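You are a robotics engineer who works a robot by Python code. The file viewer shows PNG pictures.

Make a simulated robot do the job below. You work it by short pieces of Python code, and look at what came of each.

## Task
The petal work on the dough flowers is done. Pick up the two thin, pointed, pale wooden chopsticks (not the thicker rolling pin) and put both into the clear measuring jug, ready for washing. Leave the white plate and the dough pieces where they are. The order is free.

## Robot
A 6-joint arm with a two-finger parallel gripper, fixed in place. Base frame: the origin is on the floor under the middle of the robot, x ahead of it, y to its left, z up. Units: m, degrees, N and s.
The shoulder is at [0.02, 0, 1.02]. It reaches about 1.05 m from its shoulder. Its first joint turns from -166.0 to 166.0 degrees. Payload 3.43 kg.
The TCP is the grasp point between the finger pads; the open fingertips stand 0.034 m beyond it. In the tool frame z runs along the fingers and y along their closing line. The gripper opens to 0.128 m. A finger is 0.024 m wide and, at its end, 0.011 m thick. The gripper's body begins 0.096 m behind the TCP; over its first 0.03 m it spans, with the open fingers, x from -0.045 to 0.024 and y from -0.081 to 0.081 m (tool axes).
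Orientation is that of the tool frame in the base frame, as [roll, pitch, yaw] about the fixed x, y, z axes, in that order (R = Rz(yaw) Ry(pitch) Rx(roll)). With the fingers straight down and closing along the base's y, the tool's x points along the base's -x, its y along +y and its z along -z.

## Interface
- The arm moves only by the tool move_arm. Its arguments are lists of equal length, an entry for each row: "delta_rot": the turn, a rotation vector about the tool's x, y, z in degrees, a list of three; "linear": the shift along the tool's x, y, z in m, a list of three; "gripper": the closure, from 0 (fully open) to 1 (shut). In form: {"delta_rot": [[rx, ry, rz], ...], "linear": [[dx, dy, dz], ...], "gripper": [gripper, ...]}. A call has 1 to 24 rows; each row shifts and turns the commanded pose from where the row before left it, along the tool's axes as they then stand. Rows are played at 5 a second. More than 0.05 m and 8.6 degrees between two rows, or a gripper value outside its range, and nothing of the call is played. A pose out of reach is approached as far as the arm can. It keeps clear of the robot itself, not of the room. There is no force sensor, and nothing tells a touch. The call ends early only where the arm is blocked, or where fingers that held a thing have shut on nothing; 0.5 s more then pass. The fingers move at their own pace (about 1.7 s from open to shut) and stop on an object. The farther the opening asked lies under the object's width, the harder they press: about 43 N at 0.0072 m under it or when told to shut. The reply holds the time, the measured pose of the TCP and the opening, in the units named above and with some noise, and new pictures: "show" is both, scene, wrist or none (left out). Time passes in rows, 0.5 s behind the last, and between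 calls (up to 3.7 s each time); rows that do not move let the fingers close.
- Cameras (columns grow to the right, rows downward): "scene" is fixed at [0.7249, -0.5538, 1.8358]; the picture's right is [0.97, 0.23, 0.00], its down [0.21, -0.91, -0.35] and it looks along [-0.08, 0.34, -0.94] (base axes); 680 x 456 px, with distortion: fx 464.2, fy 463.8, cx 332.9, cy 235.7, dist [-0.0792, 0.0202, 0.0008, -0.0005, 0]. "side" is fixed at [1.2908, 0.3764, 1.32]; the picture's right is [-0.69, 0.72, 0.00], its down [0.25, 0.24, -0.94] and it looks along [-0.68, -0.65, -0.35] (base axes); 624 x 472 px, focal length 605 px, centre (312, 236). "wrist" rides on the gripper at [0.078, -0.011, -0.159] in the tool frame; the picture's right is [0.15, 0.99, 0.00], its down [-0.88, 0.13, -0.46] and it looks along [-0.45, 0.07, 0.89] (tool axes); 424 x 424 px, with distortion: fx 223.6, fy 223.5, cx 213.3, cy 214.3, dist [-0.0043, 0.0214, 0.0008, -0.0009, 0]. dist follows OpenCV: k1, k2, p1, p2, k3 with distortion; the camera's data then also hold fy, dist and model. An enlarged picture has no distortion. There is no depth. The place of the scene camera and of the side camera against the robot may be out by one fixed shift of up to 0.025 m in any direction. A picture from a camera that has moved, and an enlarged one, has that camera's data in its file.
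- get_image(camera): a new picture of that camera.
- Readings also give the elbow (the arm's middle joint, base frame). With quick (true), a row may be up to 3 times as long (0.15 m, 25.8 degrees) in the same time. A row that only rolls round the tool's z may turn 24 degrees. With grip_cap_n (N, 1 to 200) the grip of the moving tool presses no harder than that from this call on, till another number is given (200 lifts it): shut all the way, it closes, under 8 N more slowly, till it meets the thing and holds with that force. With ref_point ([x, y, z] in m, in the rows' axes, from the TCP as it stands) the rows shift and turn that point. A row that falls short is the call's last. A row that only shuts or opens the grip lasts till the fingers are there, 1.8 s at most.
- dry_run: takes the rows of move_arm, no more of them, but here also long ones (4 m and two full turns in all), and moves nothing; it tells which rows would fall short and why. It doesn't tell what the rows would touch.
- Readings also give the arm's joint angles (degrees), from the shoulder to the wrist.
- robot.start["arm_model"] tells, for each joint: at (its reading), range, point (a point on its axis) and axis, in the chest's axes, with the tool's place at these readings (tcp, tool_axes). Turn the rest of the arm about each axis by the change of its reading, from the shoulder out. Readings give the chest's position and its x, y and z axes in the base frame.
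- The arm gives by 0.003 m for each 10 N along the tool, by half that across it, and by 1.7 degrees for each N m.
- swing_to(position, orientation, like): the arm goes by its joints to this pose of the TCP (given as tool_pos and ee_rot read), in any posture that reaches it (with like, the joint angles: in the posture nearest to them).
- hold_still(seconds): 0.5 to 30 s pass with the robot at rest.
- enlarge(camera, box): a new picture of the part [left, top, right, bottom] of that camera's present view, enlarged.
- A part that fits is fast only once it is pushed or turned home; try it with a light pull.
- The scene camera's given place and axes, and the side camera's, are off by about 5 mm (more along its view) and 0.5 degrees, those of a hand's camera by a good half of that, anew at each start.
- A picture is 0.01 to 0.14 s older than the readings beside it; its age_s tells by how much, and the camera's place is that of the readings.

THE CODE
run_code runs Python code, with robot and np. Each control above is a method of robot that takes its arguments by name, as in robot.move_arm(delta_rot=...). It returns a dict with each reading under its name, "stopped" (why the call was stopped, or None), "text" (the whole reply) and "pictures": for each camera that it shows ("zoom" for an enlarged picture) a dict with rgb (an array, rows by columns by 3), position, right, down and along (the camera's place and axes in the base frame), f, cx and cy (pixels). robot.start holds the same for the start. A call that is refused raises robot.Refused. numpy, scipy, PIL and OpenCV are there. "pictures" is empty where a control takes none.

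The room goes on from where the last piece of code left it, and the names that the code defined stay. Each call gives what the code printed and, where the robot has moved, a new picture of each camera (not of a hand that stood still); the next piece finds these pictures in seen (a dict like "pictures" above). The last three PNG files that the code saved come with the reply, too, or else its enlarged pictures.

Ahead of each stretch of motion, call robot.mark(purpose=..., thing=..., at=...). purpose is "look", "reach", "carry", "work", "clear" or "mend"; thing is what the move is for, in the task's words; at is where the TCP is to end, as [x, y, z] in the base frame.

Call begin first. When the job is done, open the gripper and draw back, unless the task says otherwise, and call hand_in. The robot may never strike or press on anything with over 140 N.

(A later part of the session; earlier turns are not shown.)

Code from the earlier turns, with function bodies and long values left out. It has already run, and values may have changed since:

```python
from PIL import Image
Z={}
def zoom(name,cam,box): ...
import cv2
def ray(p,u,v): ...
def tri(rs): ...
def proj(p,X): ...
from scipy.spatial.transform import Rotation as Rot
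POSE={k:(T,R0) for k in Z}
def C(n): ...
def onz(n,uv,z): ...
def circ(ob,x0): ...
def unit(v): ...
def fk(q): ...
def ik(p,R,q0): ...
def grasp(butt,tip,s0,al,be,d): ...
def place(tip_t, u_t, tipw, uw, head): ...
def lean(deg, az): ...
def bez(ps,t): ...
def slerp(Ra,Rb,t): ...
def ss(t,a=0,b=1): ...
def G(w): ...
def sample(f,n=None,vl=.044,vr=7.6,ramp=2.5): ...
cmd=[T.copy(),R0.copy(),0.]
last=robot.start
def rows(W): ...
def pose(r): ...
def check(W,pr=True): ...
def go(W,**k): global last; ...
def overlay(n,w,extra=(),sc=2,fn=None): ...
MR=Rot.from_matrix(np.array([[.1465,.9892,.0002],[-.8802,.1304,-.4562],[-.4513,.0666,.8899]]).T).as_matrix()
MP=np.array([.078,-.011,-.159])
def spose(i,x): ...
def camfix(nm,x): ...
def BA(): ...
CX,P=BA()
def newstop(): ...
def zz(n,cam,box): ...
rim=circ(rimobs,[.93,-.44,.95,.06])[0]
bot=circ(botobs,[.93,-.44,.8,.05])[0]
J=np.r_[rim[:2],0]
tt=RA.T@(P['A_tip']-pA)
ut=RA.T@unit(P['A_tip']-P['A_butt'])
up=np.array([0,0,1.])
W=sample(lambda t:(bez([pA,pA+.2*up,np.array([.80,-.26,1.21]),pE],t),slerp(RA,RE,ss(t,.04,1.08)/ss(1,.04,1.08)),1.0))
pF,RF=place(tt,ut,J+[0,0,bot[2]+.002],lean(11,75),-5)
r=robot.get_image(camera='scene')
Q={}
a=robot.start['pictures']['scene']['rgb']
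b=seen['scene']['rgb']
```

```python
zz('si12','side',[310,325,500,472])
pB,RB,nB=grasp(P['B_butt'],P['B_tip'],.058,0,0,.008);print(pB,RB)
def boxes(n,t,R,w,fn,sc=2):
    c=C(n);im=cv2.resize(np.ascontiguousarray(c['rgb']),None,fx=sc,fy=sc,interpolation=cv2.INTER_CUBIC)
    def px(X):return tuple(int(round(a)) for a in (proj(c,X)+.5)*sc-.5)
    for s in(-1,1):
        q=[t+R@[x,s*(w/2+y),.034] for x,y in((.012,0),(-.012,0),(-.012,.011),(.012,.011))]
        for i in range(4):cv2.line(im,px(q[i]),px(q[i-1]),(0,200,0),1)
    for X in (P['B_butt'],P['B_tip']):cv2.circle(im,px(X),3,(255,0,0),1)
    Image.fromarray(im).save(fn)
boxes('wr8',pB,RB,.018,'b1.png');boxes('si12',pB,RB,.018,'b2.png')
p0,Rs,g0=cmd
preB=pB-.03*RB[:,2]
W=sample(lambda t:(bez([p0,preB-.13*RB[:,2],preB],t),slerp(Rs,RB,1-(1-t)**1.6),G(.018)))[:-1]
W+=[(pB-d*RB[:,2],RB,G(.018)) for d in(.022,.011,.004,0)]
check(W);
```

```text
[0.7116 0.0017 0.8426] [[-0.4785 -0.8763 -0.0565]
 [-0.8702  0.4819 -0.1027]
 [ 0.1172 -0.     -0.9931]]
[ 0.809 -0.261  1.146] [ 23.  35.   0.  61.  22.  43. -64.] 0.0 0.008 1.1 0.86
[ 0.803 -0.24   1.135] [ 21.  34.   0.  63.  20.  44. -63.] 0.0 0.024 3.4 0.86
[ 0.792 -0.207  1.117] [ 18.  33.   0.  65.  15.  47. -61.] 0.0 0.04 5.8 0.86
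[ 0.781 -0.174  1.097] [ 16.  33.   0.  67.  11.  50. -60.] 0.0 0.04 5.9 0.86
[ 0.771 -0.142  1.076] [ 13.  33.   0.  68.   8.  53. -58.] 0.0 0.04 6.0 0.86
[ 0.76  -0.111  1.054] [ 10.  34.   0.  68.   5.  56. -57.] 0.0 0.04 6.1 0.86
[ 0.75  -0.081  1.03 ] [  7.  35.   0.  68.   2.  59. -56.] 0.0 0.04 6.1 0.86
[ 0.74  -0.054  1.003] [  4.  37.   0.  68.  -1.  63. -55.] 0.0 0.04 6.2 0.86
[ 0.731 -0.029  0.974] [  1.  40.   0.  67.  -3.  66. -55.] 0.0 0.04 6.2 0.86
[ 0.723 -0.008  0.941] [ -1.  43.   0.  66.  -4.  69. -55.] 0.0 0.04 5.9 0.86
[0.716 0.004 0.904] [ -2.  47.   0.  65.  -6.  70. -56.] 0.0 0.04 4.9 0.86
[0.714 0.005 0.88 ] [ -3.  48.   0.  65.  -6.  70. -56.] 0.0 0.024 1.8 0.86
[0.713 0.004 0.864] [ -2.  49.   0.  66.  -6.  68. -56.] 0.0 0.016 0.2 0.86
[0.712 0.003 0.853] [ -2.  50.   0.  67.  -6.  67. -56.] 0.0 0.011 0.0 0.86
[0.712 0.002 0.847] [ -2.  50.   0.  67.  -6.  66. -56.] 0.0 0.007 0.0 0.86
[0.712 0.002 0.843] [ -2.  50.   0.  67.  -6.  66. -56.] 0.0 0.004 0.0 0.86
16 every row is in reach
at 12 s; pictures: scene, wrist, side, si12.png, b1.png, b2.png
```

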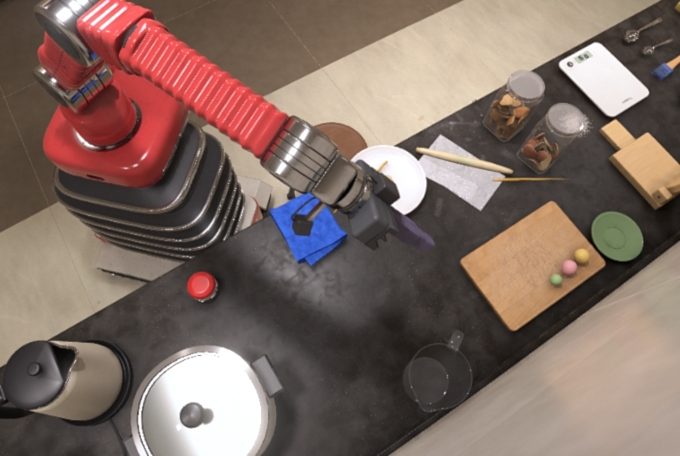

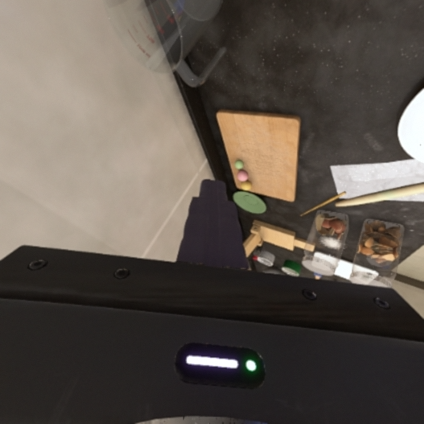

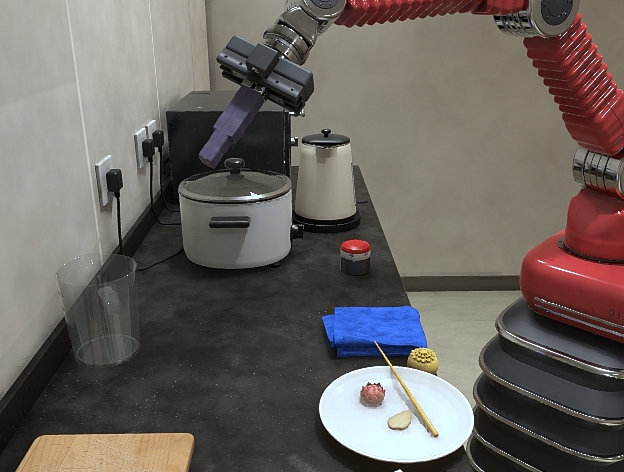

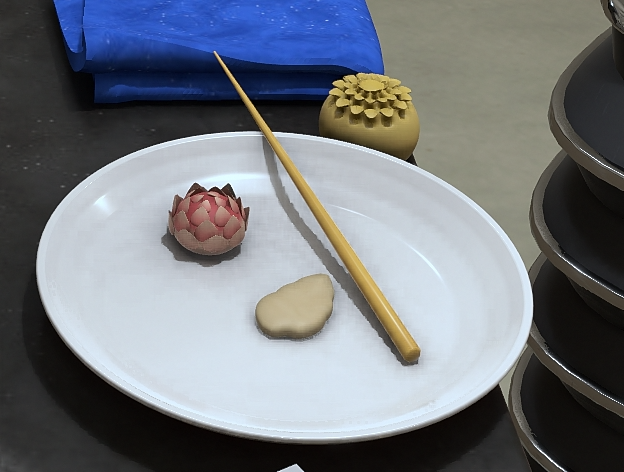

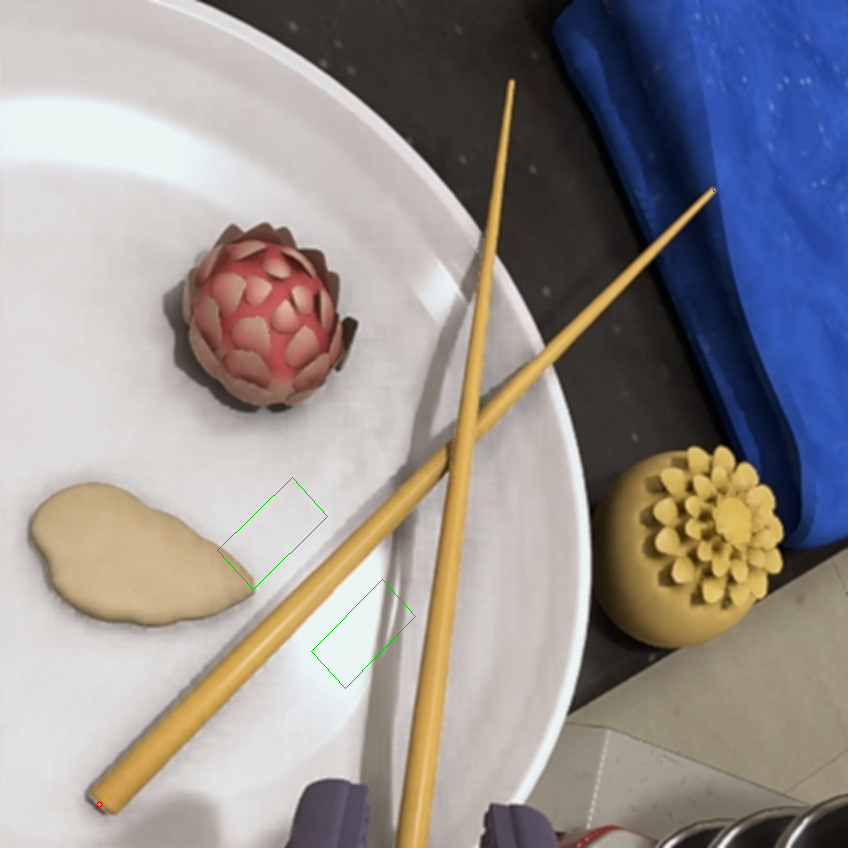

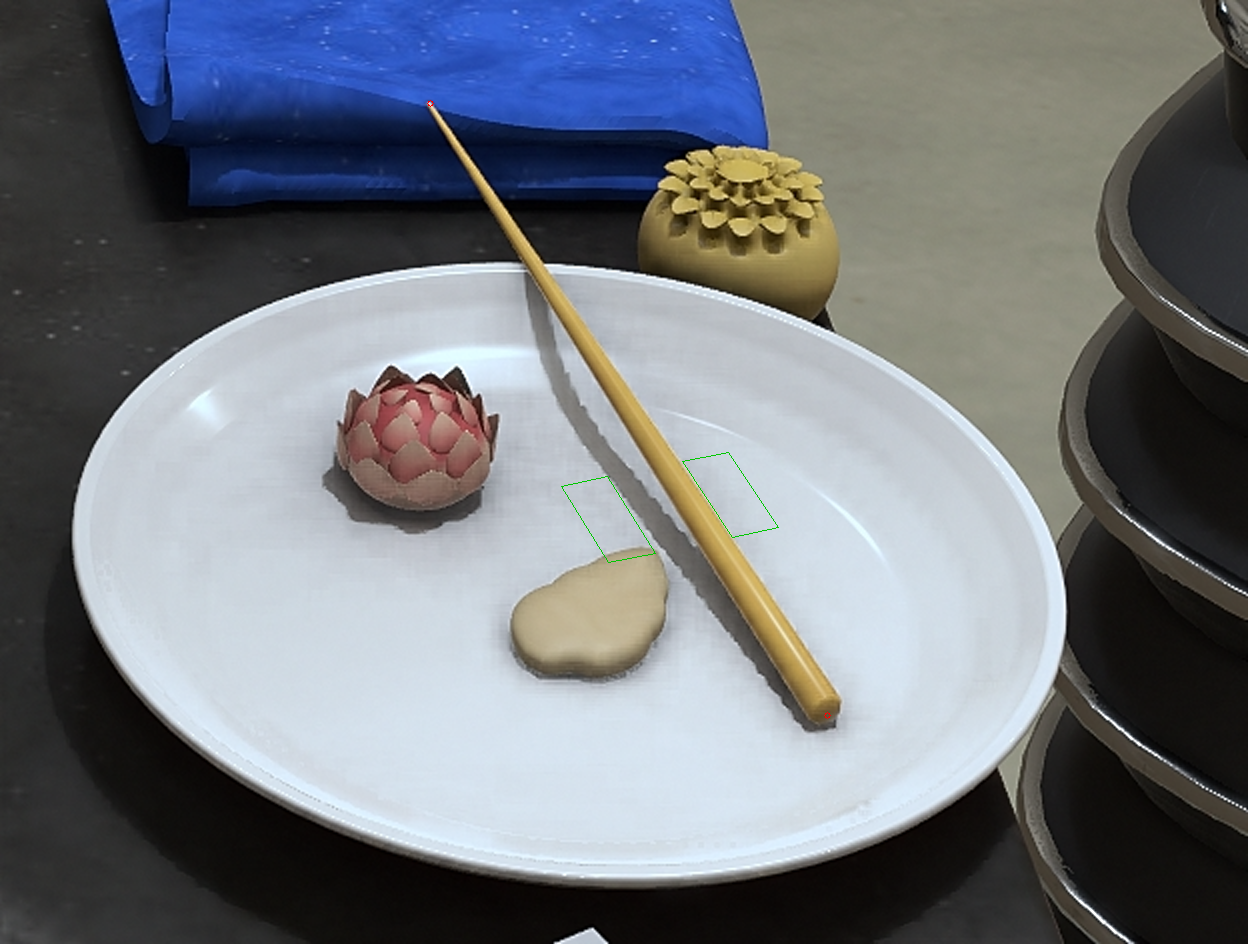

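```python
def go(W,**k):
    global last
    last=robot.move_arm(**rows(W),**k);cmd[:]=W[-1]
    p,R=pose(last);print(last['text']);print('err',p-cmd[0],np.degrees(Rot.from_matrix(R@cmd[1].T).as_rotvec()))
    if last['stopped']:cmd[0],cmd[1]=p,R
    newstop();return last
pB,RB,nB=grasp(P['B_butt'],P['B_tip'],.062,0,0,.0085)
preB=pB-.03*RB[:,2]
W=sample(lambda t:(bez([p0,preB-.13*RB[:,2],preB],t),slerp(Rs,RB,1-(1-t)**1.6),G(.018)))[:-1]
W+=[(pB-d*RB[:,2],RB,G(.018)) for d in(.022,.011,.004,0)]
robot.mark(purpose='reach',thing='chopstick on the plate',at=pB.tolist())
go(W,grip_cap_n=200)
zz('si13','side',[345,335,455,445]);zz('sc13','scene',[330,138,400,222]);zz('wr13','wrist',[160,130,270,250])
```

```text
time_s: 15.4
tool_pos: [0.7094, 0.0003, 0.8418]
ee_rot: [179.9, -6.5, -118.7]
opening: 0.0182
joint angles: [-2.0, 49.9, 0.0, 68.1, -6.2, 65.6, -56.6]
elbow: [0.349, 0.0148, 1.244]
joints allow a turn about the tool's z of: [220.0, -110.0]
chest position: [-0.0002, -0.0005, 1.0183]
chest axes: [[1.0, 0.0, -0.0005], [0.0, 1.0, 0.0], [0.0005, 0.0, 1.0]]
err [-0.0002  0.0021 -0.0007] [ 0.2491 -0.0234  0.0951]
at 15 s; pictures: scene, wrist, side, si13.png, sc13.png, wr13.png
```

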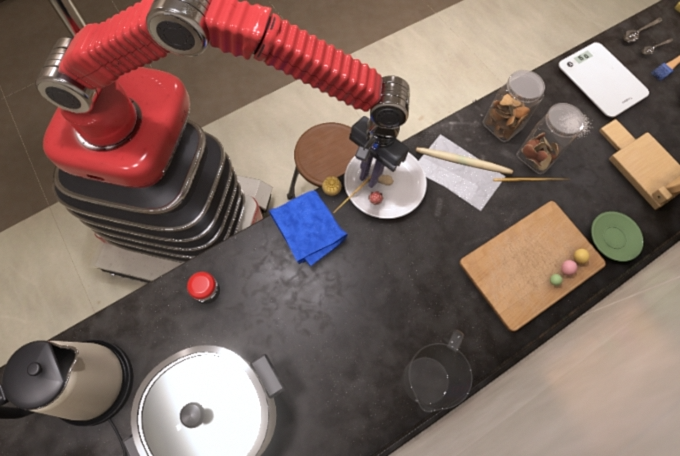

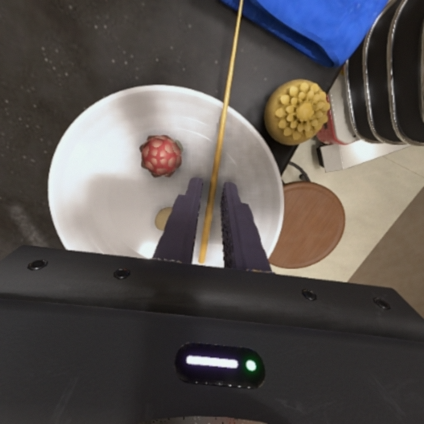

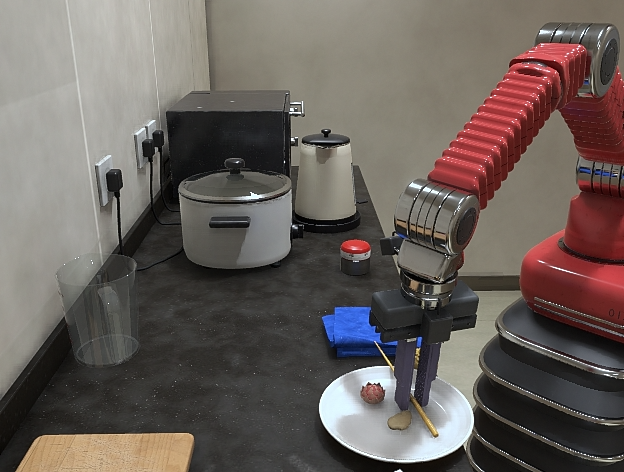

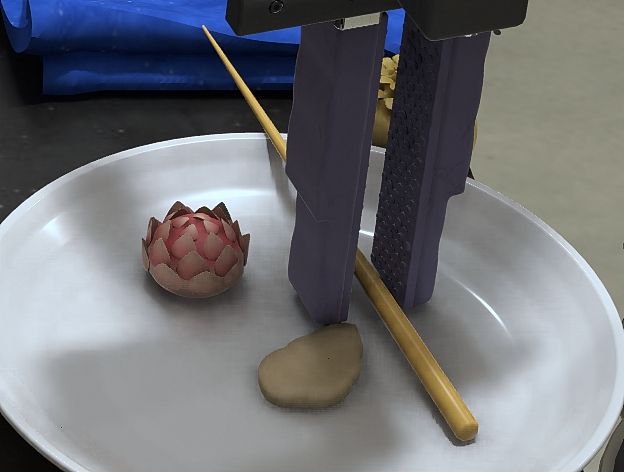

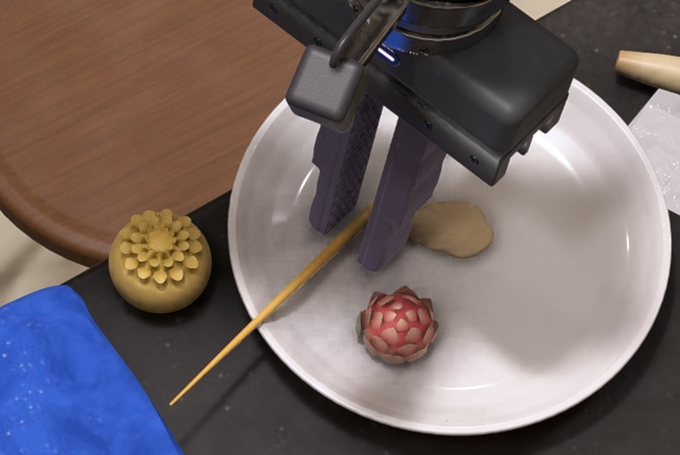

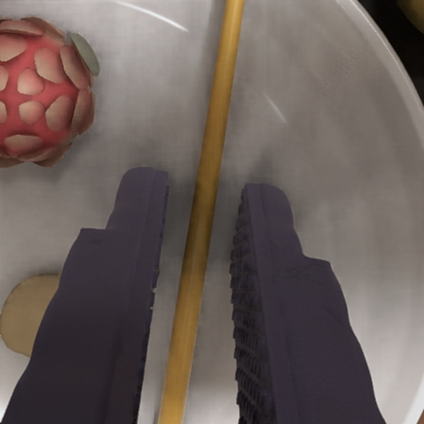

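```python
gB=G(.002)
t_g,R_g=pose(last)
robot.mark(purpose='carry',thing='chopstick on the plate',at=[0.915,-0.437,0.958])
W=[(pB,RB,gB),(pB,RB,gB)]+[(pB+d*up,RB,gB) for d in(.004,.015,.03,.04)]
go(W)
zz('si14','side',[345,300,475,430]);zz('sc14','scene',[325,130,400,222]);zz('wr14','wrist',[160,130,270,250])
t,R=cmd[:2]
for k in('B_butt','B_tip'):
    X=P[k]+.04*up;print(k,proj(C('si14'),X),proj(C('sc14'),X))
```

```text
time_s: 17.4
tool_pos: [0.709, -0.0007, 0.8829]
ee_rot: [179.9, -6.5, -118.7]
opening: 0.0047
joint angles: [-2.0, 47.3, 0.0, 66.7, -6.0, 69.5, -57.1]
elbow: [0.3392, 0.0115, 1.2613]
joints allow a turn about the tool's z of: [230.0, -110.0]
chest position: [-0.0002, -0.0005, 1.0183]
chest axes: [[1.0, 0.0, -0.0005], [0.0, 1.0, 0.0], [0.0005, 0.0, 1.0]]
err [-0.0006  0.0011  0.0004] [ 0.2491 -0.0234  0.0951]
B_butt [416.8271 400.1603] [469.9257 116.4959]
B_tip [187.3776  66.5936] [197.8567 373.9226]
at 17 s; pictures: scene, wrist, side, si14.png, sc14.png, wr14.png
```

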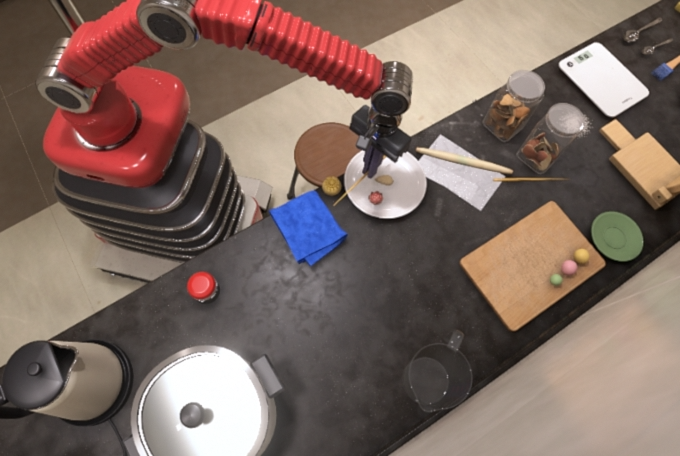

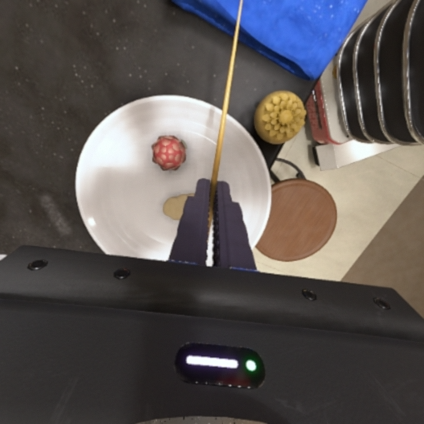

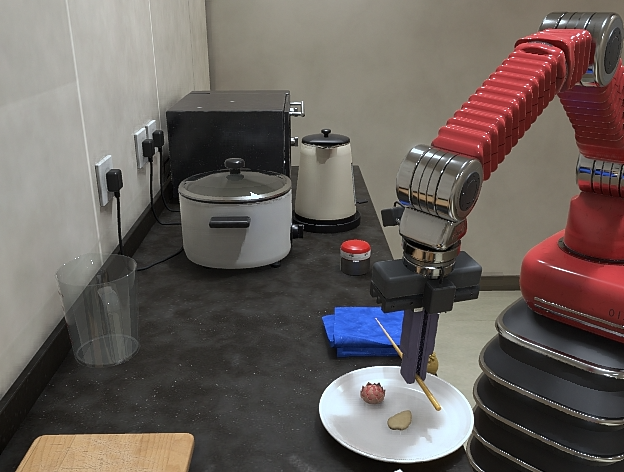

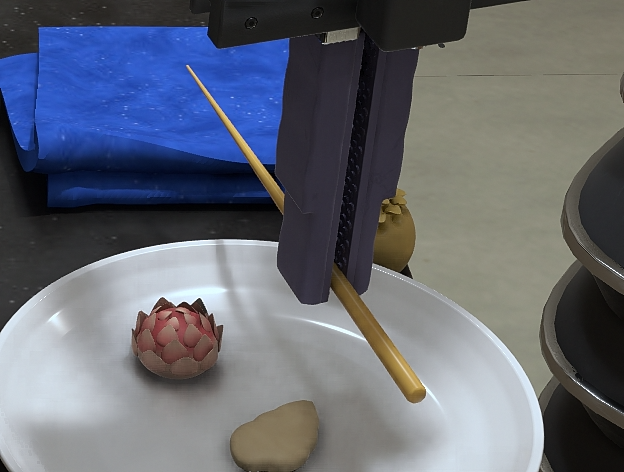

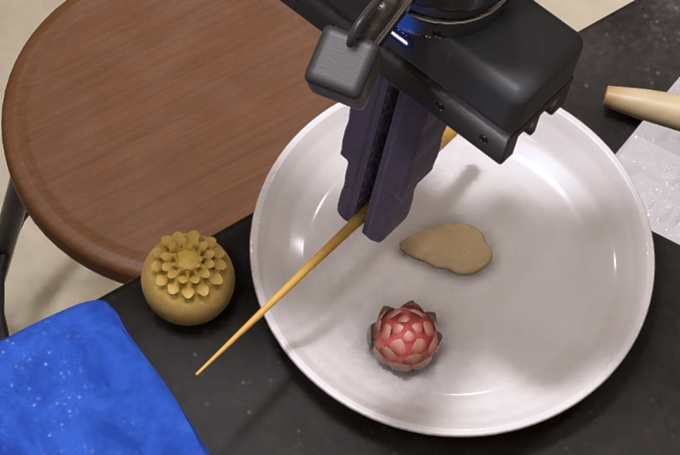

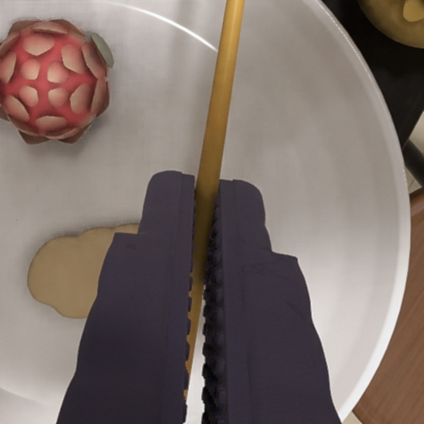

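```python
last=robot.hold_still(seconds=2);newstop();print(last['text'])
zz('si15','side',[345,300,475,430]);zz('sc15','scene',[325,130,400,222])
d=np.abs(Z['si15']['rgb'].astype(int)-Z['si14']['rgb']).clip(0,85)*3
e=np.abs(Z['sc15']['rgb'].astype(int)-Z['sc14']['rgb']).clip(0,85)*3
Image.fromarray(np.hstack([d[:455],e]).astype(np.uint8)).save('d.png')
```

```text
time_s: 19.4
tool_pos: [0.7089, -0.0009, 0.883]
ee_rot: [179.9, -6.5, -118.7]
opening: 0.0047
joint angles: [-1.9, 47.3, 0.0, 66.7, -6.0, 69.6, -57.1]
elbow: [0.3392, 0.0115, 1.2613]
chest position: [-0.0002, -0.0005, 1.0183]
chest axes: [[1.0, 0.0, -0.0005], [0.0, 1.0, 0.0], [0.0005, 0.0, 1.0]]
at 19 s; pictures: scene, wrist, side, si15.png, sc15.png, d.png
```

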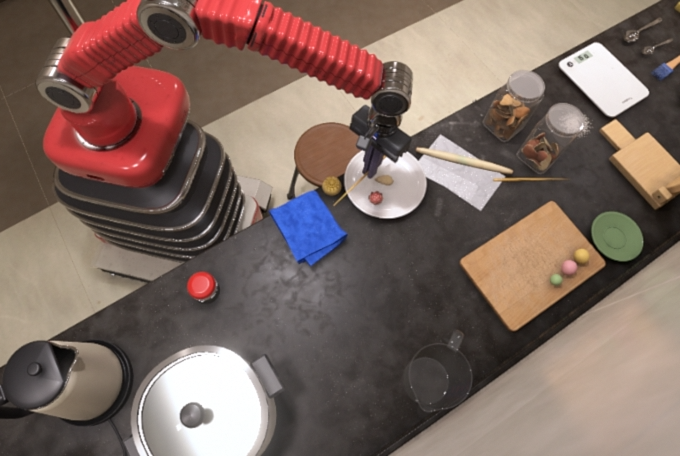

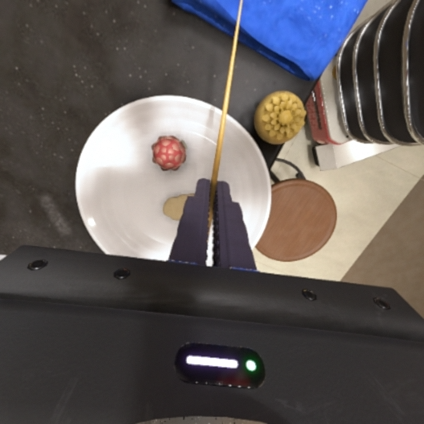

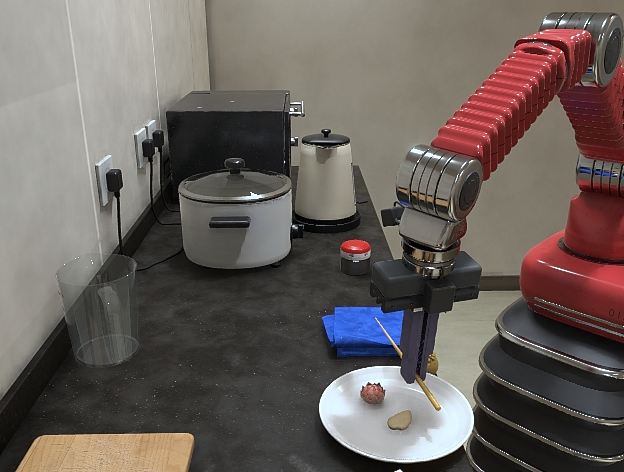

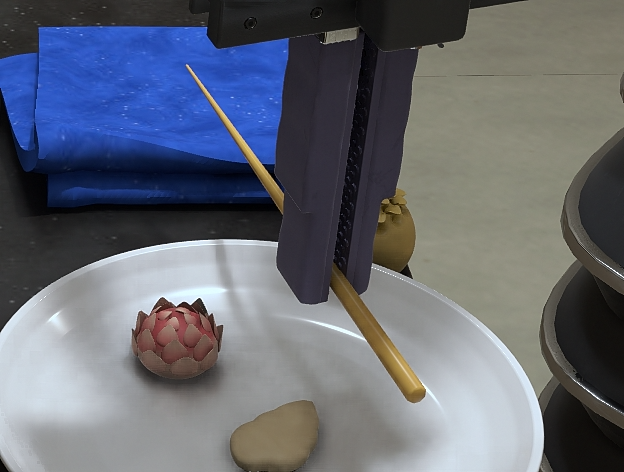

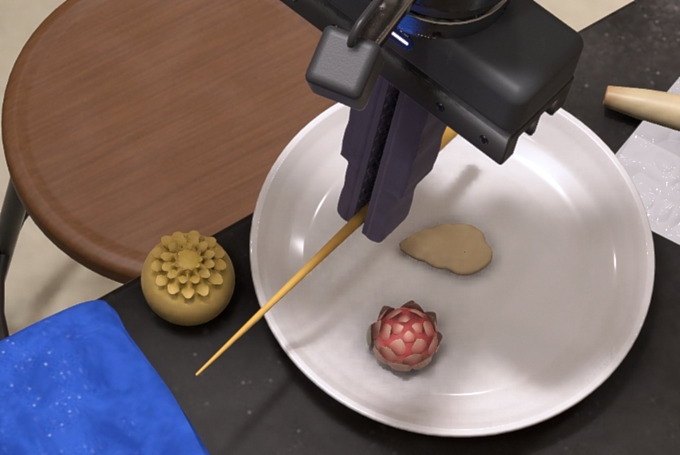

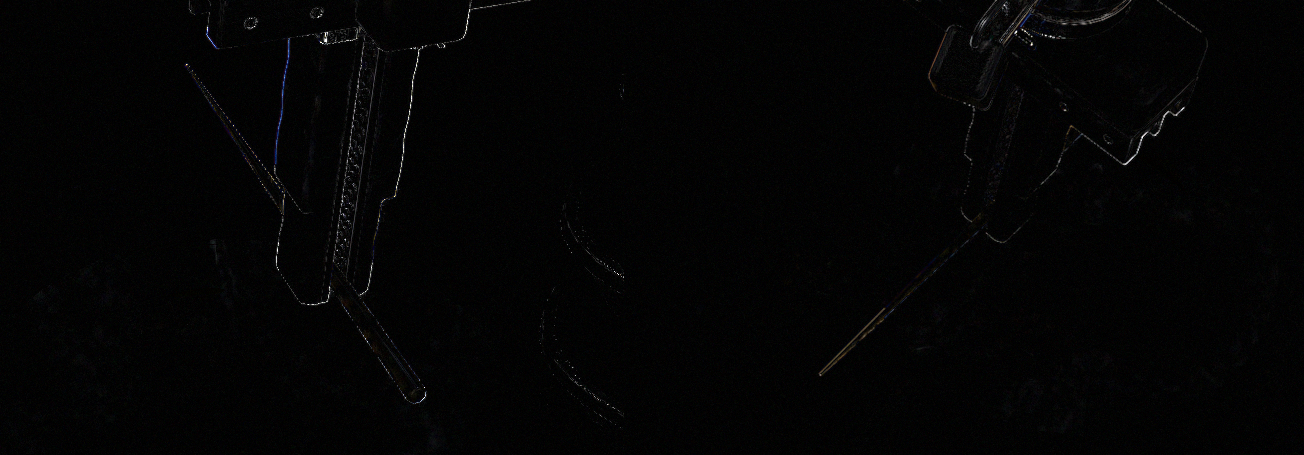

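```python
tt=RB.T@(P['B_tip']-pB);ut=RB.T@unit(P['B_tip']-P['B_butt']);print(tt,ut)
pE,RE=place(tt,ut,J+[-.012,-.005,rim[2]+.015],lean(15,70),-2)
p0,Rs,_=cmd
print(np.degrees(Rot.from_matrix(Rs.T@RE).magnitude()),pE)
W=sample(lambda t:(bez([p0,p0+[.0,-.07,.07],np.array([.80,-.34,1.125]),pE],t),slerp(Rs,RE,t**1.1),gB))
check(W)
for a,B,g in W:x=a+B@tt;print(x,round(np.linalg.norm((x-J)[:2]),3),a+B@MP)
```

```text
[ 0.1312 -0.      0.0255] [ 1. -0.  0.]
101.414660262335 [ 0.8987 -0.4162  1.089 ]
[ 0.71  -0.007  0.887] [ -1.  47.   0.  68.  -6.  68. -57.] 0.0 0.007 1.5 0.98
[ 0.711 -0.021  0.9  ] [  0.  43.   0.  71.  -4.  64. -57.] 0.0 0.02 4.5 0.98
[ 0.716 -0.049  0.923] [  4.  39.   0.  76.  -1.  57. -59.] 0.0 0.036 7.5 0.98
[ 0.724 -0.081  0.946] [  7.  36.   0.  79.   3.  51. -62.] 0.0 0.04 7.5 0.98
[ 0.734 -0.115  0.97 ] [ 11.  34.   0.  80.   9.  46. -66.] 0.0 0.043 7.5 0.98
[ 0.746 -0.15   0.992] [ 15.  33.   0.  80.  16.  42. -71.] 0.0 0.043 7.3 0.98
[ 0.759 -0.186  1.014] [ 19.  32.   0.  80.  24.  39. -77.] 0.0 0.043 7.2 0.98
[ 0.773 -0.222  1.034] [ 22.  33.   0.  78.  33.  37. -84.] 0.0 0.043 7.3 0.98
[ 0.79  -0.258  1.052] [ 26.  35.   0.  76.  44.  35. -91.] 0.0 0.043 7.5 0.98
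[ 0.807 -0.292  1.068] [ 28.  37.   0.  73.  55.  34. -98.] 0.0 0.042 7.5 0.98
[ 0.825 -0.325  1.08 ] [  30.   40.    0.   69.   66.   33. -106.] 0.0 0.039 7.5 0.98
[ 0.844 -0.354  1.089] [  32.   44.    0.   66.   78.   32. -113.] 0.0 0.036 7.5 0.98
[ 0.863 -0.38   1.093] [  32.   48.    0.   61.   91.   32. -121.] 0.0 0.033 7.5 0.98
[ 0.883 -0.402  1.093] [  33.   53.    0.   57.  103.   32. -128.] 0.0 0.029 7.5 0.98
[ 0.895 -0.413  1.09 ] [  33.   56.    0.   54.  111.   32. -133.] 0.0 0.016 4.5 0.98
[ 0.899 -0.416  1.089] [  33.   57.    0.   53.  114.   32. -135.] 0.0 0.005 1.5 0.98
16 every row is in reach
[ 0.6447 -0.1227  0.8747] 0.426 [ 0.6868 -0.0649  1.0533]
[ 0.6439 -0.1349  0.8801] 0.418 [ 0.6754 -0.0832  1.0626]
[ 0.6466 -0.1582  0.8896] 0.399 [ 0.6595 -0.1163  1.0769]
[ 0.6537 -0.1846  0.9001] 0.375 [ 0.6472 -0.1518  1.0894]
[ 0.6648 -0.2132  0.911 ] 0.348 [ 0.6384 -0.1885  1.0999]
[ 0.6791 -0.2422  0.9218] 0.318 [ 0.6331 -0.2244  1.1077]
[ 0.6964 -0.2713  0.9322] 0.286 [ 0.6312 -0.2593  1.1127]
[ 0.7166 -0.3004  0.9419] 0.253 [ 0.6325 -0.2929  1.1147]
[ 0.7398 -0.3292  0.9508] 0.218 [ 0.6373 -0.3251  1.1134]
[ 0.7657 -0.3568  0.9582] 0.181 [ 0.6457 -0.3547  1.1085]
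[ 0.7937 -0.3822  0.9638] 0.145 [ 0.6576 -0.3807  1.0997]
[ 0.8233 -0.4049  0.967 ] 0.109 [ 0.673  -0.4025  1.0869]
[ 0.8543 -0.4243  0.9675] 0.073 [ 0.6916 -0.4196  1.0699]
[ 0.8864 -0.44    0.9649] 0.038 [ 0.7135 -0.4316  1.0488]
[ 0.9059 -0.4474  0.9617] 0.019 [ 0.728  -0.4361  1.0339]
[ 0.9125 -0.4495  0.9603] 0.013 [ 0.7331 -0.4371  1.0287]
at 19 s; pictures: scene, wrist, side
```

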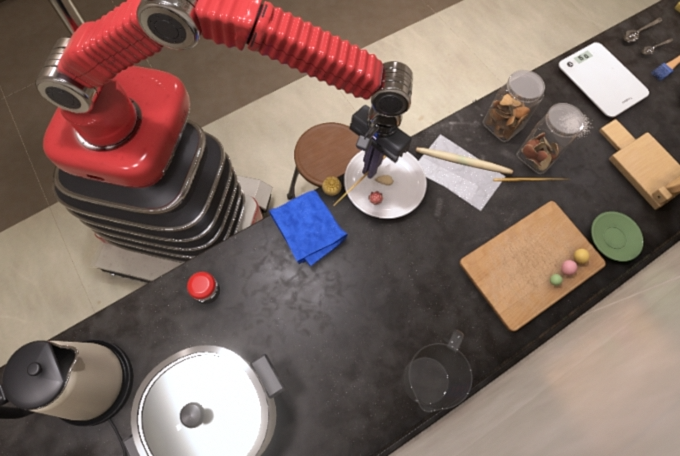

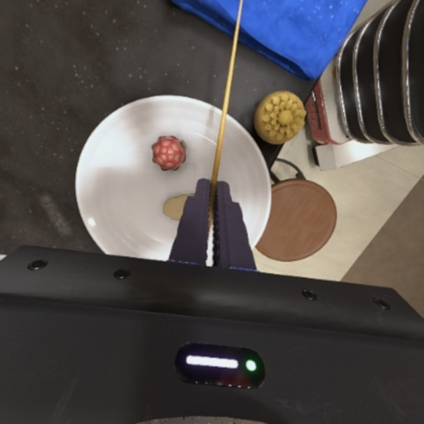

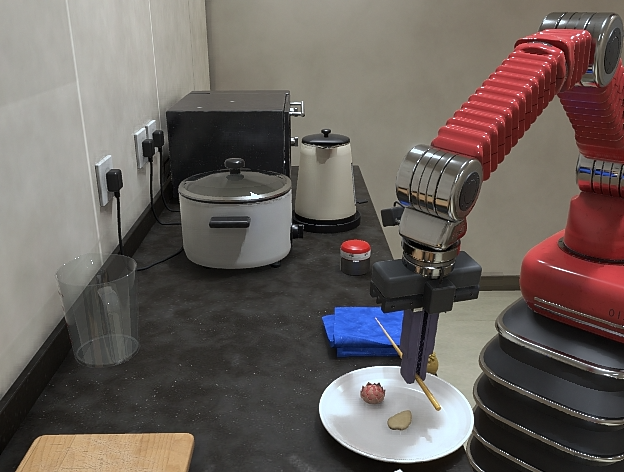

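```python
W=sample(lambda t:(bez([p0,p0+[.0,-.07,.07],np.array([.80,-.34,1.13]),pE],t),slerp(Rs,RE,t**1.1),gB),n=21,ramp=3.5)
go(W)
zz('si16','side',[20,110,230,380]);zz('sc16','scene',[370,290,500,425]);zz('wr16','wrist',[60,0,360,300])
t,R=pose(last);tipw=t+R@tt;buttw=tipw-.2047*(R@ut)
for X in(tipw,buttw):print(X,proj(C('si16'),X),proj(C('sc16'),X))
```

```text
time_s: 24.1
tool_pos: [0.8975, -0.4152, 1.0891]
ee_rot: [-108.0, 75.0, -110.6]
opening: 0.0047
joint angles: [32.6, 56.1, 0.0, 53.6, 114.2, 32.2, -134.8]
elbow: [0.3197, -0.1895, 1.2084]
joints allow a turn about the tool's z of: [300.0, -30.0]
chest position: [-0.0002, -0.0005, 1.0183]
chest axes: [[1.0, 0.0, -0.0005], [0.0, 1.0, 0.0], [0.0005, 0.0, 1.0]]
err [-0.0012  0.001   0.0001] [ 0.0517  0.1397 -0.044 ]
[ 0.9109 -0.4484  0.9604] [178.7992 256.5523] [336.3021 283.3507]
[ 0.9296 -0.3988  1.1581] [156.7602  45.0354] [488.5237 147.7836]
at 24 s; pictures: scene, wrist, side, si16.png, sc16.png, wr16.png
```

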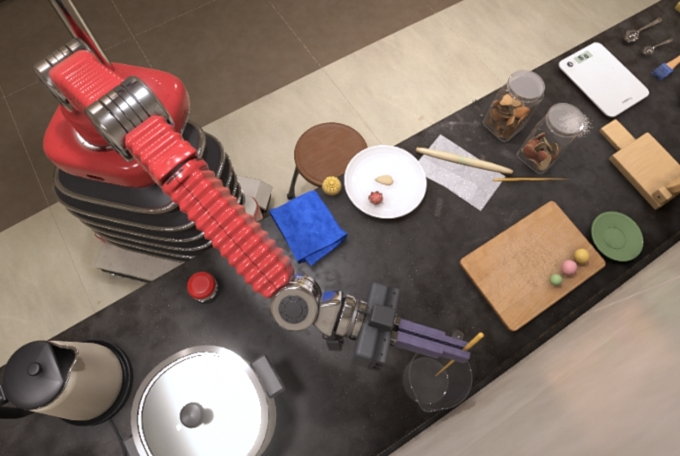

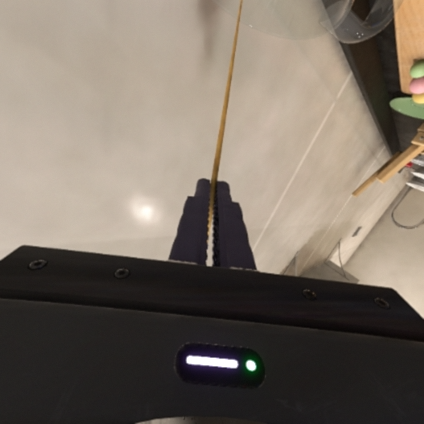

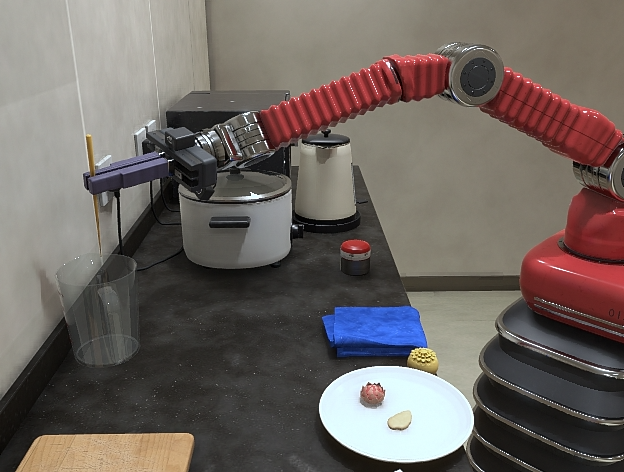

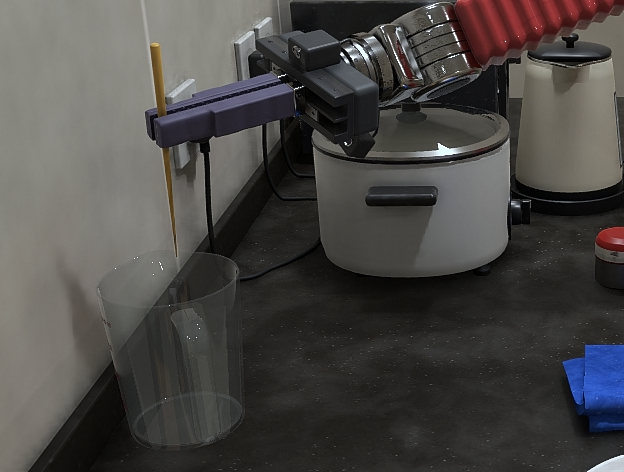

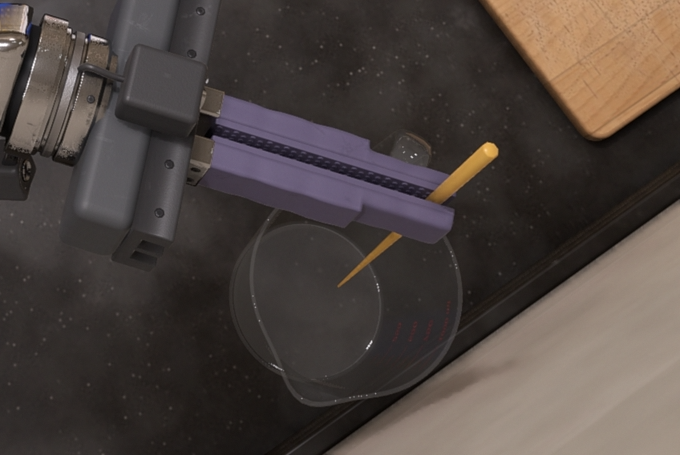

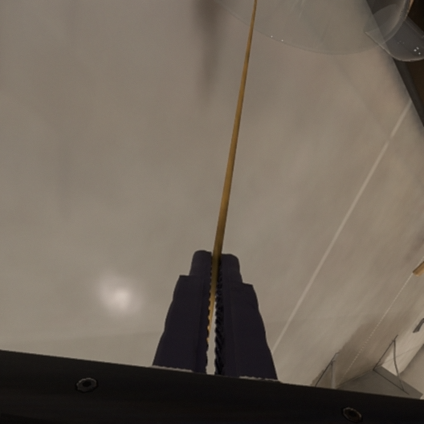

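```python
def fingerpts(w):
    o=[]
    for s in(-1,1):
        for z in np.linspace(-.09,.034,63):
            hx,th=(.012,.012) if z>.006 else (.014,.019)
            for y in np.linspace(0,th,5):
                for x in(-hx,hx):o.append([x,s*(w/2+y),z])
    return np.array(o)
def jugclear(p,R,w):
    X=p+fingerpts(w)@R.T;r=np.linalg.norm(X[:,:2]-J[:2],axis=1);dz=X[:,2]-(rim[2]+.001)
    dr=np.maximum(0,np.abs(r-(rim[3]-.001))-.0015)
    return np.where(dz>0,np.hypot(dr,dz),dr).min()
for l,az,off in((20,35,.03),(22,25,.032),(24,25,.036),(18,40,.025)):
    for dz in np.arange(0,.03,.001):
        tp=J+[-off*np.cos(np.radians(az)),-off*np.sin(np.radians(az)),bot[2]+dz]
        a,B=place(tt,ut,tp,lean(l,az),-5)
        if min(jugclear(a,B,.018),jugclear(a,B,.005))>.005:break
    q,e=ik(a,B,last['joint angles']);print(l,az,off,dz,a,q.round(),e)
```

```text
20 35 0.03 0.029 [ 0.9122 -0.4323  0.9625] [  31.   65.    0.   48.  108.   23. -129.] 7.602809434224561e-11
22 25 0.032 0.027 [ 0.9161 -0.4335  0.9604] [  31.   66.    0.   44.   91.   21. -111.] 7.318099899942348e-13
24 25 0.036 0.028 [ 0.9166 -0.4331  0.9603] [  31.   66.    0.   43.   85.   20. -106.] 6.013241335774439e-11
18 40 0.025 0.029 [ 0.9117 -0.4311  0.9629] [  31.   66.    0.   49.  115.   25. -136.] 3.905857658351073e-11
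at 24 s; pictures: none, as the robot has not moved
```

```python
for l,az,off,hd in((24,10,.034,0),(26,10,.038,0),(28,5,.038,0),(30,5,.04,0),(30,0,.04,-5),(28,0,.038,-5),(26,0,.03,-5),(32,0,.04,-5)):
    for dz in np.arange(0,.03,.001):
        tp=J+[-off*np.cos(np.radians(az)),-off*np.sin(np.radians(az)),bot[2]+dz]
        a,B=place(tt,ut,tp,lean(l,az),hd)
        if min(jugclear(a,B,.016),jugclear(a,B,.005))>.004:break
    q,e=ik(a,B,last['joint angles']);print(l,az,off,hd,dz,a,q.round(),round(e,4))
t,R=pose(last)
for uvs,X in((((177,257),(338,287)),tipw),(((155,45),(490,150)),buttw)):
    Y,e=tri([ray(C('si16'),*uvs[0]),ray(C('sc16'),*uvs[1])]);print(Y-X,e)
```

```text
24 10 0.034 0 0.016 [ 0.9201 -0.4403  0.9497] [ 33.  75.   0.  25.  62.  32. -76.] 0.0
26 10 0.038 0 0.015 [ 0.9207 -0.4401  0.9476] [ 33.  77.   0.  20.  55.  34. -69.] 0.0
28 5 0.038 0 0.011 [ 0.9254 -0.4418  0.9424] [ 32.  82.   0.  11.  47.  38. -59.] 0.0073
30 5 0.04 0 0.009000000000000001 [ 0.9278 -0.4416  0.939 ] [ 32.  81.   0.  11.  44.  38. -56.] 0.0118
30 0 0.04 -5 0.009000000000000001 [ 0.9281 -0.4419  0.939 ] [ 31.  81.   0.  11.  38.  35. -48.] 0.0046
28 0 0.038 -5 0.011 [ 0.9256 -0.4419  0.9424] [ 31.  80.   0.  15.  43.  33. -53.] 0.0
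26 0 0.03 -5 0.009000000000000001 [ 0.9291 -0.442   0.9417] [ 31.  79.   0.  17.  48.  31. -58.] 0.0
32 0 0.04 -5 0.006 [ 0.9324 -0.4418  0.9344] [ 31.  81.   0.  11.  35.  36. -46.] 0.0112
[ 0.0011 -0.0016 -0.0005] [0.0002, 0.0002]
[ 0.0008 -0.0009  0.    ] [0.0001, 0.0001]
at 24 s; pictures: none, as the robot has not moved
```

```python
az=-5;off=.034
tpF=J+[-off*np.cos(np.radians(az)),-off*np.sin(np.radians(az)),bot[2]+.0125]
pF,RF=place(tt,ut,tpF,lean(26,az),-10)
p0,Rs,_=cmd;tp0=p0+Rs@tt
def f(t):
    R=slerp(Rs,RF,t);return tp0+(tpF-tp0)*t-R@tt,R,gB
W=sample(f,n=9,ramp=3)
r=check(W);print([round(jugclear(a,B,.017),4) for a,B,g in W])
assert 'every row is in reach' in r['text']
robot.mark(purpose='carry',thing='chopstick',at=pF.tolist())
go(W+[W[-1]])
assert not last['stopped'] and last['opening']>.003
robot.mark(purpose='clear',thing='chopstick',at=pF.tolist())
go([(pF,RF,G(.017))])
zz('si17','side',[30,200,200,380]);zz('sc17','scene',[385,320,500,425]);zz('wr17','wrist',[60,0,360,300])
```

```text
[ 0.899 -0.417  1.085] [  32.   57.    0.   53.  113.   32. -134.] 0.0 0.004 0.7 0.98
[ 0.902 -0.419  1.074] [  32.   58.    0.   52.  111.   30. -131.] 0.0 0.012 2.2 0.98
[ 0.906 -0.422  1.055] [  32.   59.    0.   50.  107.   27. -125.] 0.0 0.02 3.7 0.98
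[ 0.911 -0.426  1.032] [  31.   61.    0.   48.  100.   24. -116.] 0.0 0.024 4.5 0.98
[ 0.915 -0.43   1.008] [  31.   63.    0.   45.   89.   22. -103.] 0.0 0.025 4.5 0.98
[ 0.919 -0.435  0.983] [ 31.  66.   0.  40.  75.  20. -87.] 0.0 0.026 4.5 0.98
[ 0.923 -0.439  0.962] [ 30.  69.   0.  36.  62.  21. -72.] 0.0 0.021 3.7 0.98
[ 0.925 -0.441  0.949] [ 30.  71.   0.  32.  54.  22. -63.] 0.0 0.013 2.2 0.98
[ 0.925 -0.442  0.945] [ 30.  72.   0.  31.  51.  22. -60.] 0.0 0.004 0.7 0.98
9 every row is in reach
[np.float64(0.1185), np.float64(0.1078), np.float64(0.0894), np.float64(0.066), np.float64(0.0435), np.float64(0.0258), np.float64(0.016), np.float64(0.008), np.float64(0.0054)]
time_s: 26.2
tool_pos: [0.9237, -0.4414, 0.9462]
ee_rot: [-174.4, 64.1, 174.9]
opening: 0.0047
joint angles: [30.2, 70.9, 0.0, 32.8, 52.8, 21.5, -62.0]
elbow: [0.358, -0.197, 1.1128]
joints allow a turn about the tool's z of: [230.0, -110.0]
chest position: [-0.0001, -0.0005, 1.0183]
chest axes: [[1.0, 0.0, -0.0006], [0.0, 1.0, 0.0], [0.0006, 0.0, 1.0]]
err [-0.0017  0.0007  0.001 ] [-0.0264 -0.0981 -0.1363]
time_s: 27.0
tool_pos: [0.9236, -0.4415, 0.9462]
ee_rot: [-174.4, 64.0, 174.9]
opening: 0.0166
joint angles: [30.2, 70.9, 0.0, 32.7, 52.7, 21.6, -61.9]
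elbow: [0.3563, -0.1964, 1.1117]
joints allow a turn about the tool's z of: [230.0, -110.0]
chest position: [-0.0001, -0.0005, 1.0183]
chest axes: [[1.0, 0.0, -0.0005], [0.0, 1.0, 0.0], [0.0005, 0.0, 1.0]]
err [-0.0018  0.0006  0.001 ] [-0.0176  0.0016 -0.1363]
at 27 s; pictures: scene, wrist, side, si17.png, sc17.png, wr17.png
```

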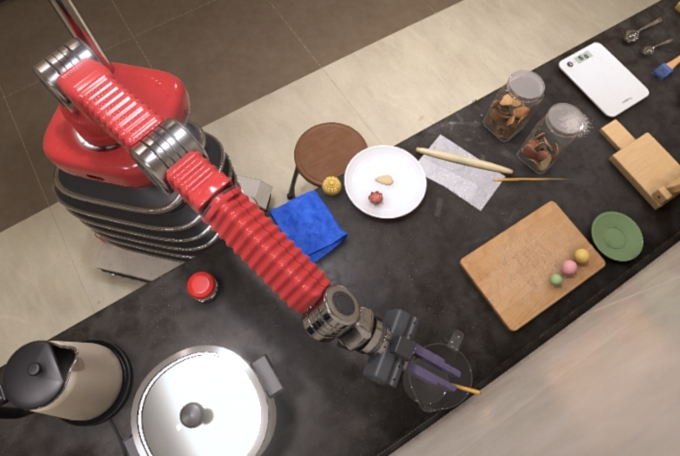

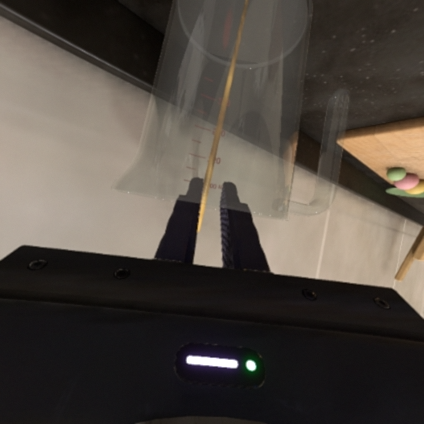

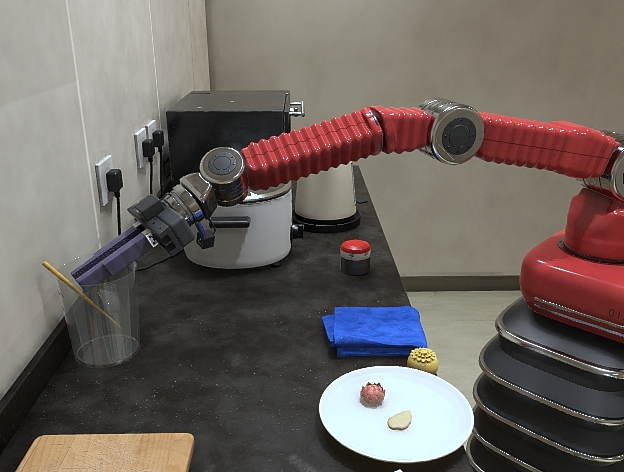

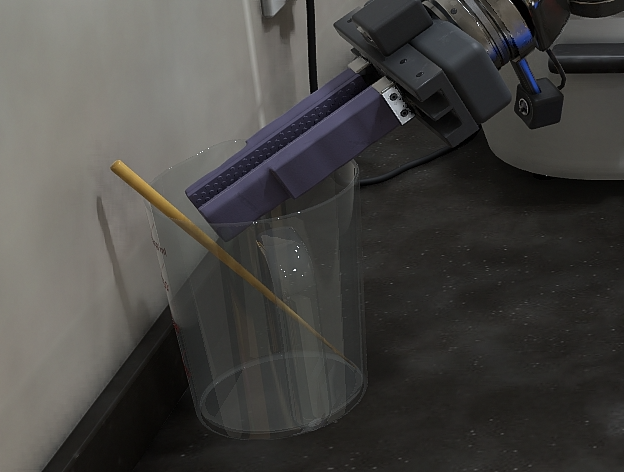

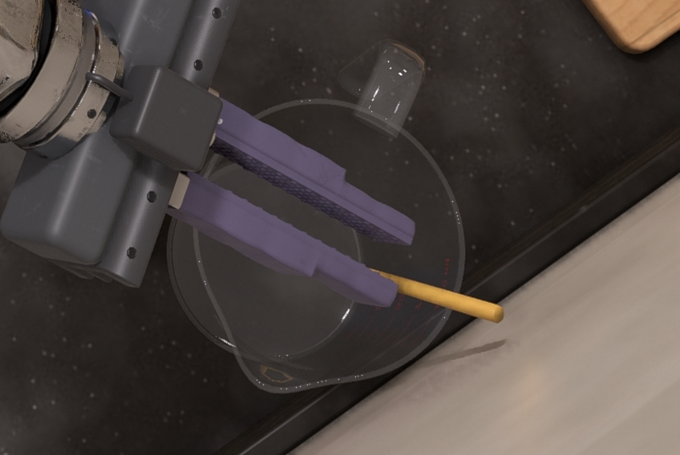

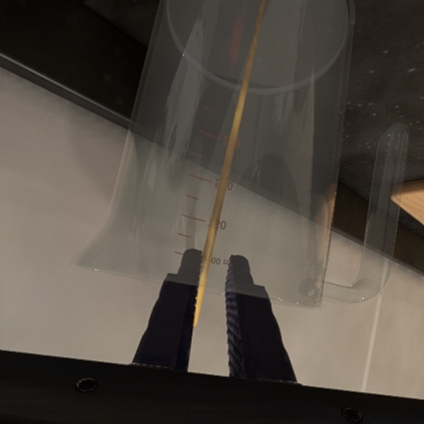

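```python
def cambox(n,fn,hw=.016,back=.028,front=.002):
    c=C(n);sc=2;im=cv2.resize(np.ascontiguousarray(c['rgb']),None,fx=sc,fy=sc,interpolation=cv2.INTER_CUBIC);t,R=POSE[n]
    im=(255*(im/255.)**.6).astype(np.uint8)
    def px(X):return tuple(int(round(a)) for a in (proj(c,X)+.5)*sc-.5)
    V=[MP+MR@[a*hw,b*hw,z] for z in(front,-back) for a,b in((1,1),(1,-1),(-1,-1),(-1,1))]
    q=[px(t+R@v) for v in V]
    for i in range(4):
        for a,b in((i,(i+1)%4),(4+i,4+(i+1)%4),(i,i+4)):cv2.line(im,q[a],q[b],(0,255,0),1)
    u,v=np.mean(q,0).astype(int);im=np.pad(im,((200,200),(200,200),(0,0)))
    return im[v:v+400,u:u+400],np.array(V)
ims=[cambox(n,None) for n in('si17','sc14','si16')];CAMV=ims[0][1];print(CAMV)
Image.fromarray(np.hstack([i[0] for i in ims])).save('cam.png')
zz('sc18','scene',[470,150,583,225]);zz('sc19','scene',[400,125,540,215])
print(Z['sc18']['f'])
```

```text
[[ 0.0654  0.007  -0.1645]
 [ 0.0935  0.0029 -0.1499]
 [ 0.0888 -0.0288 -0.1499]
 [ 0.0607 -0.0246 -0.1645]
 [ 0.0789  0.005  -0.1912]
 [ 0.1071  0.0009 -0.1766]
 [ 0.1024 -0.0308 -0.1766]
 [ 0.0742 -0.0266 -0.1912]]
2661.4
at 27 s; pictures: cam.png, sc18.png, sc19.png
```

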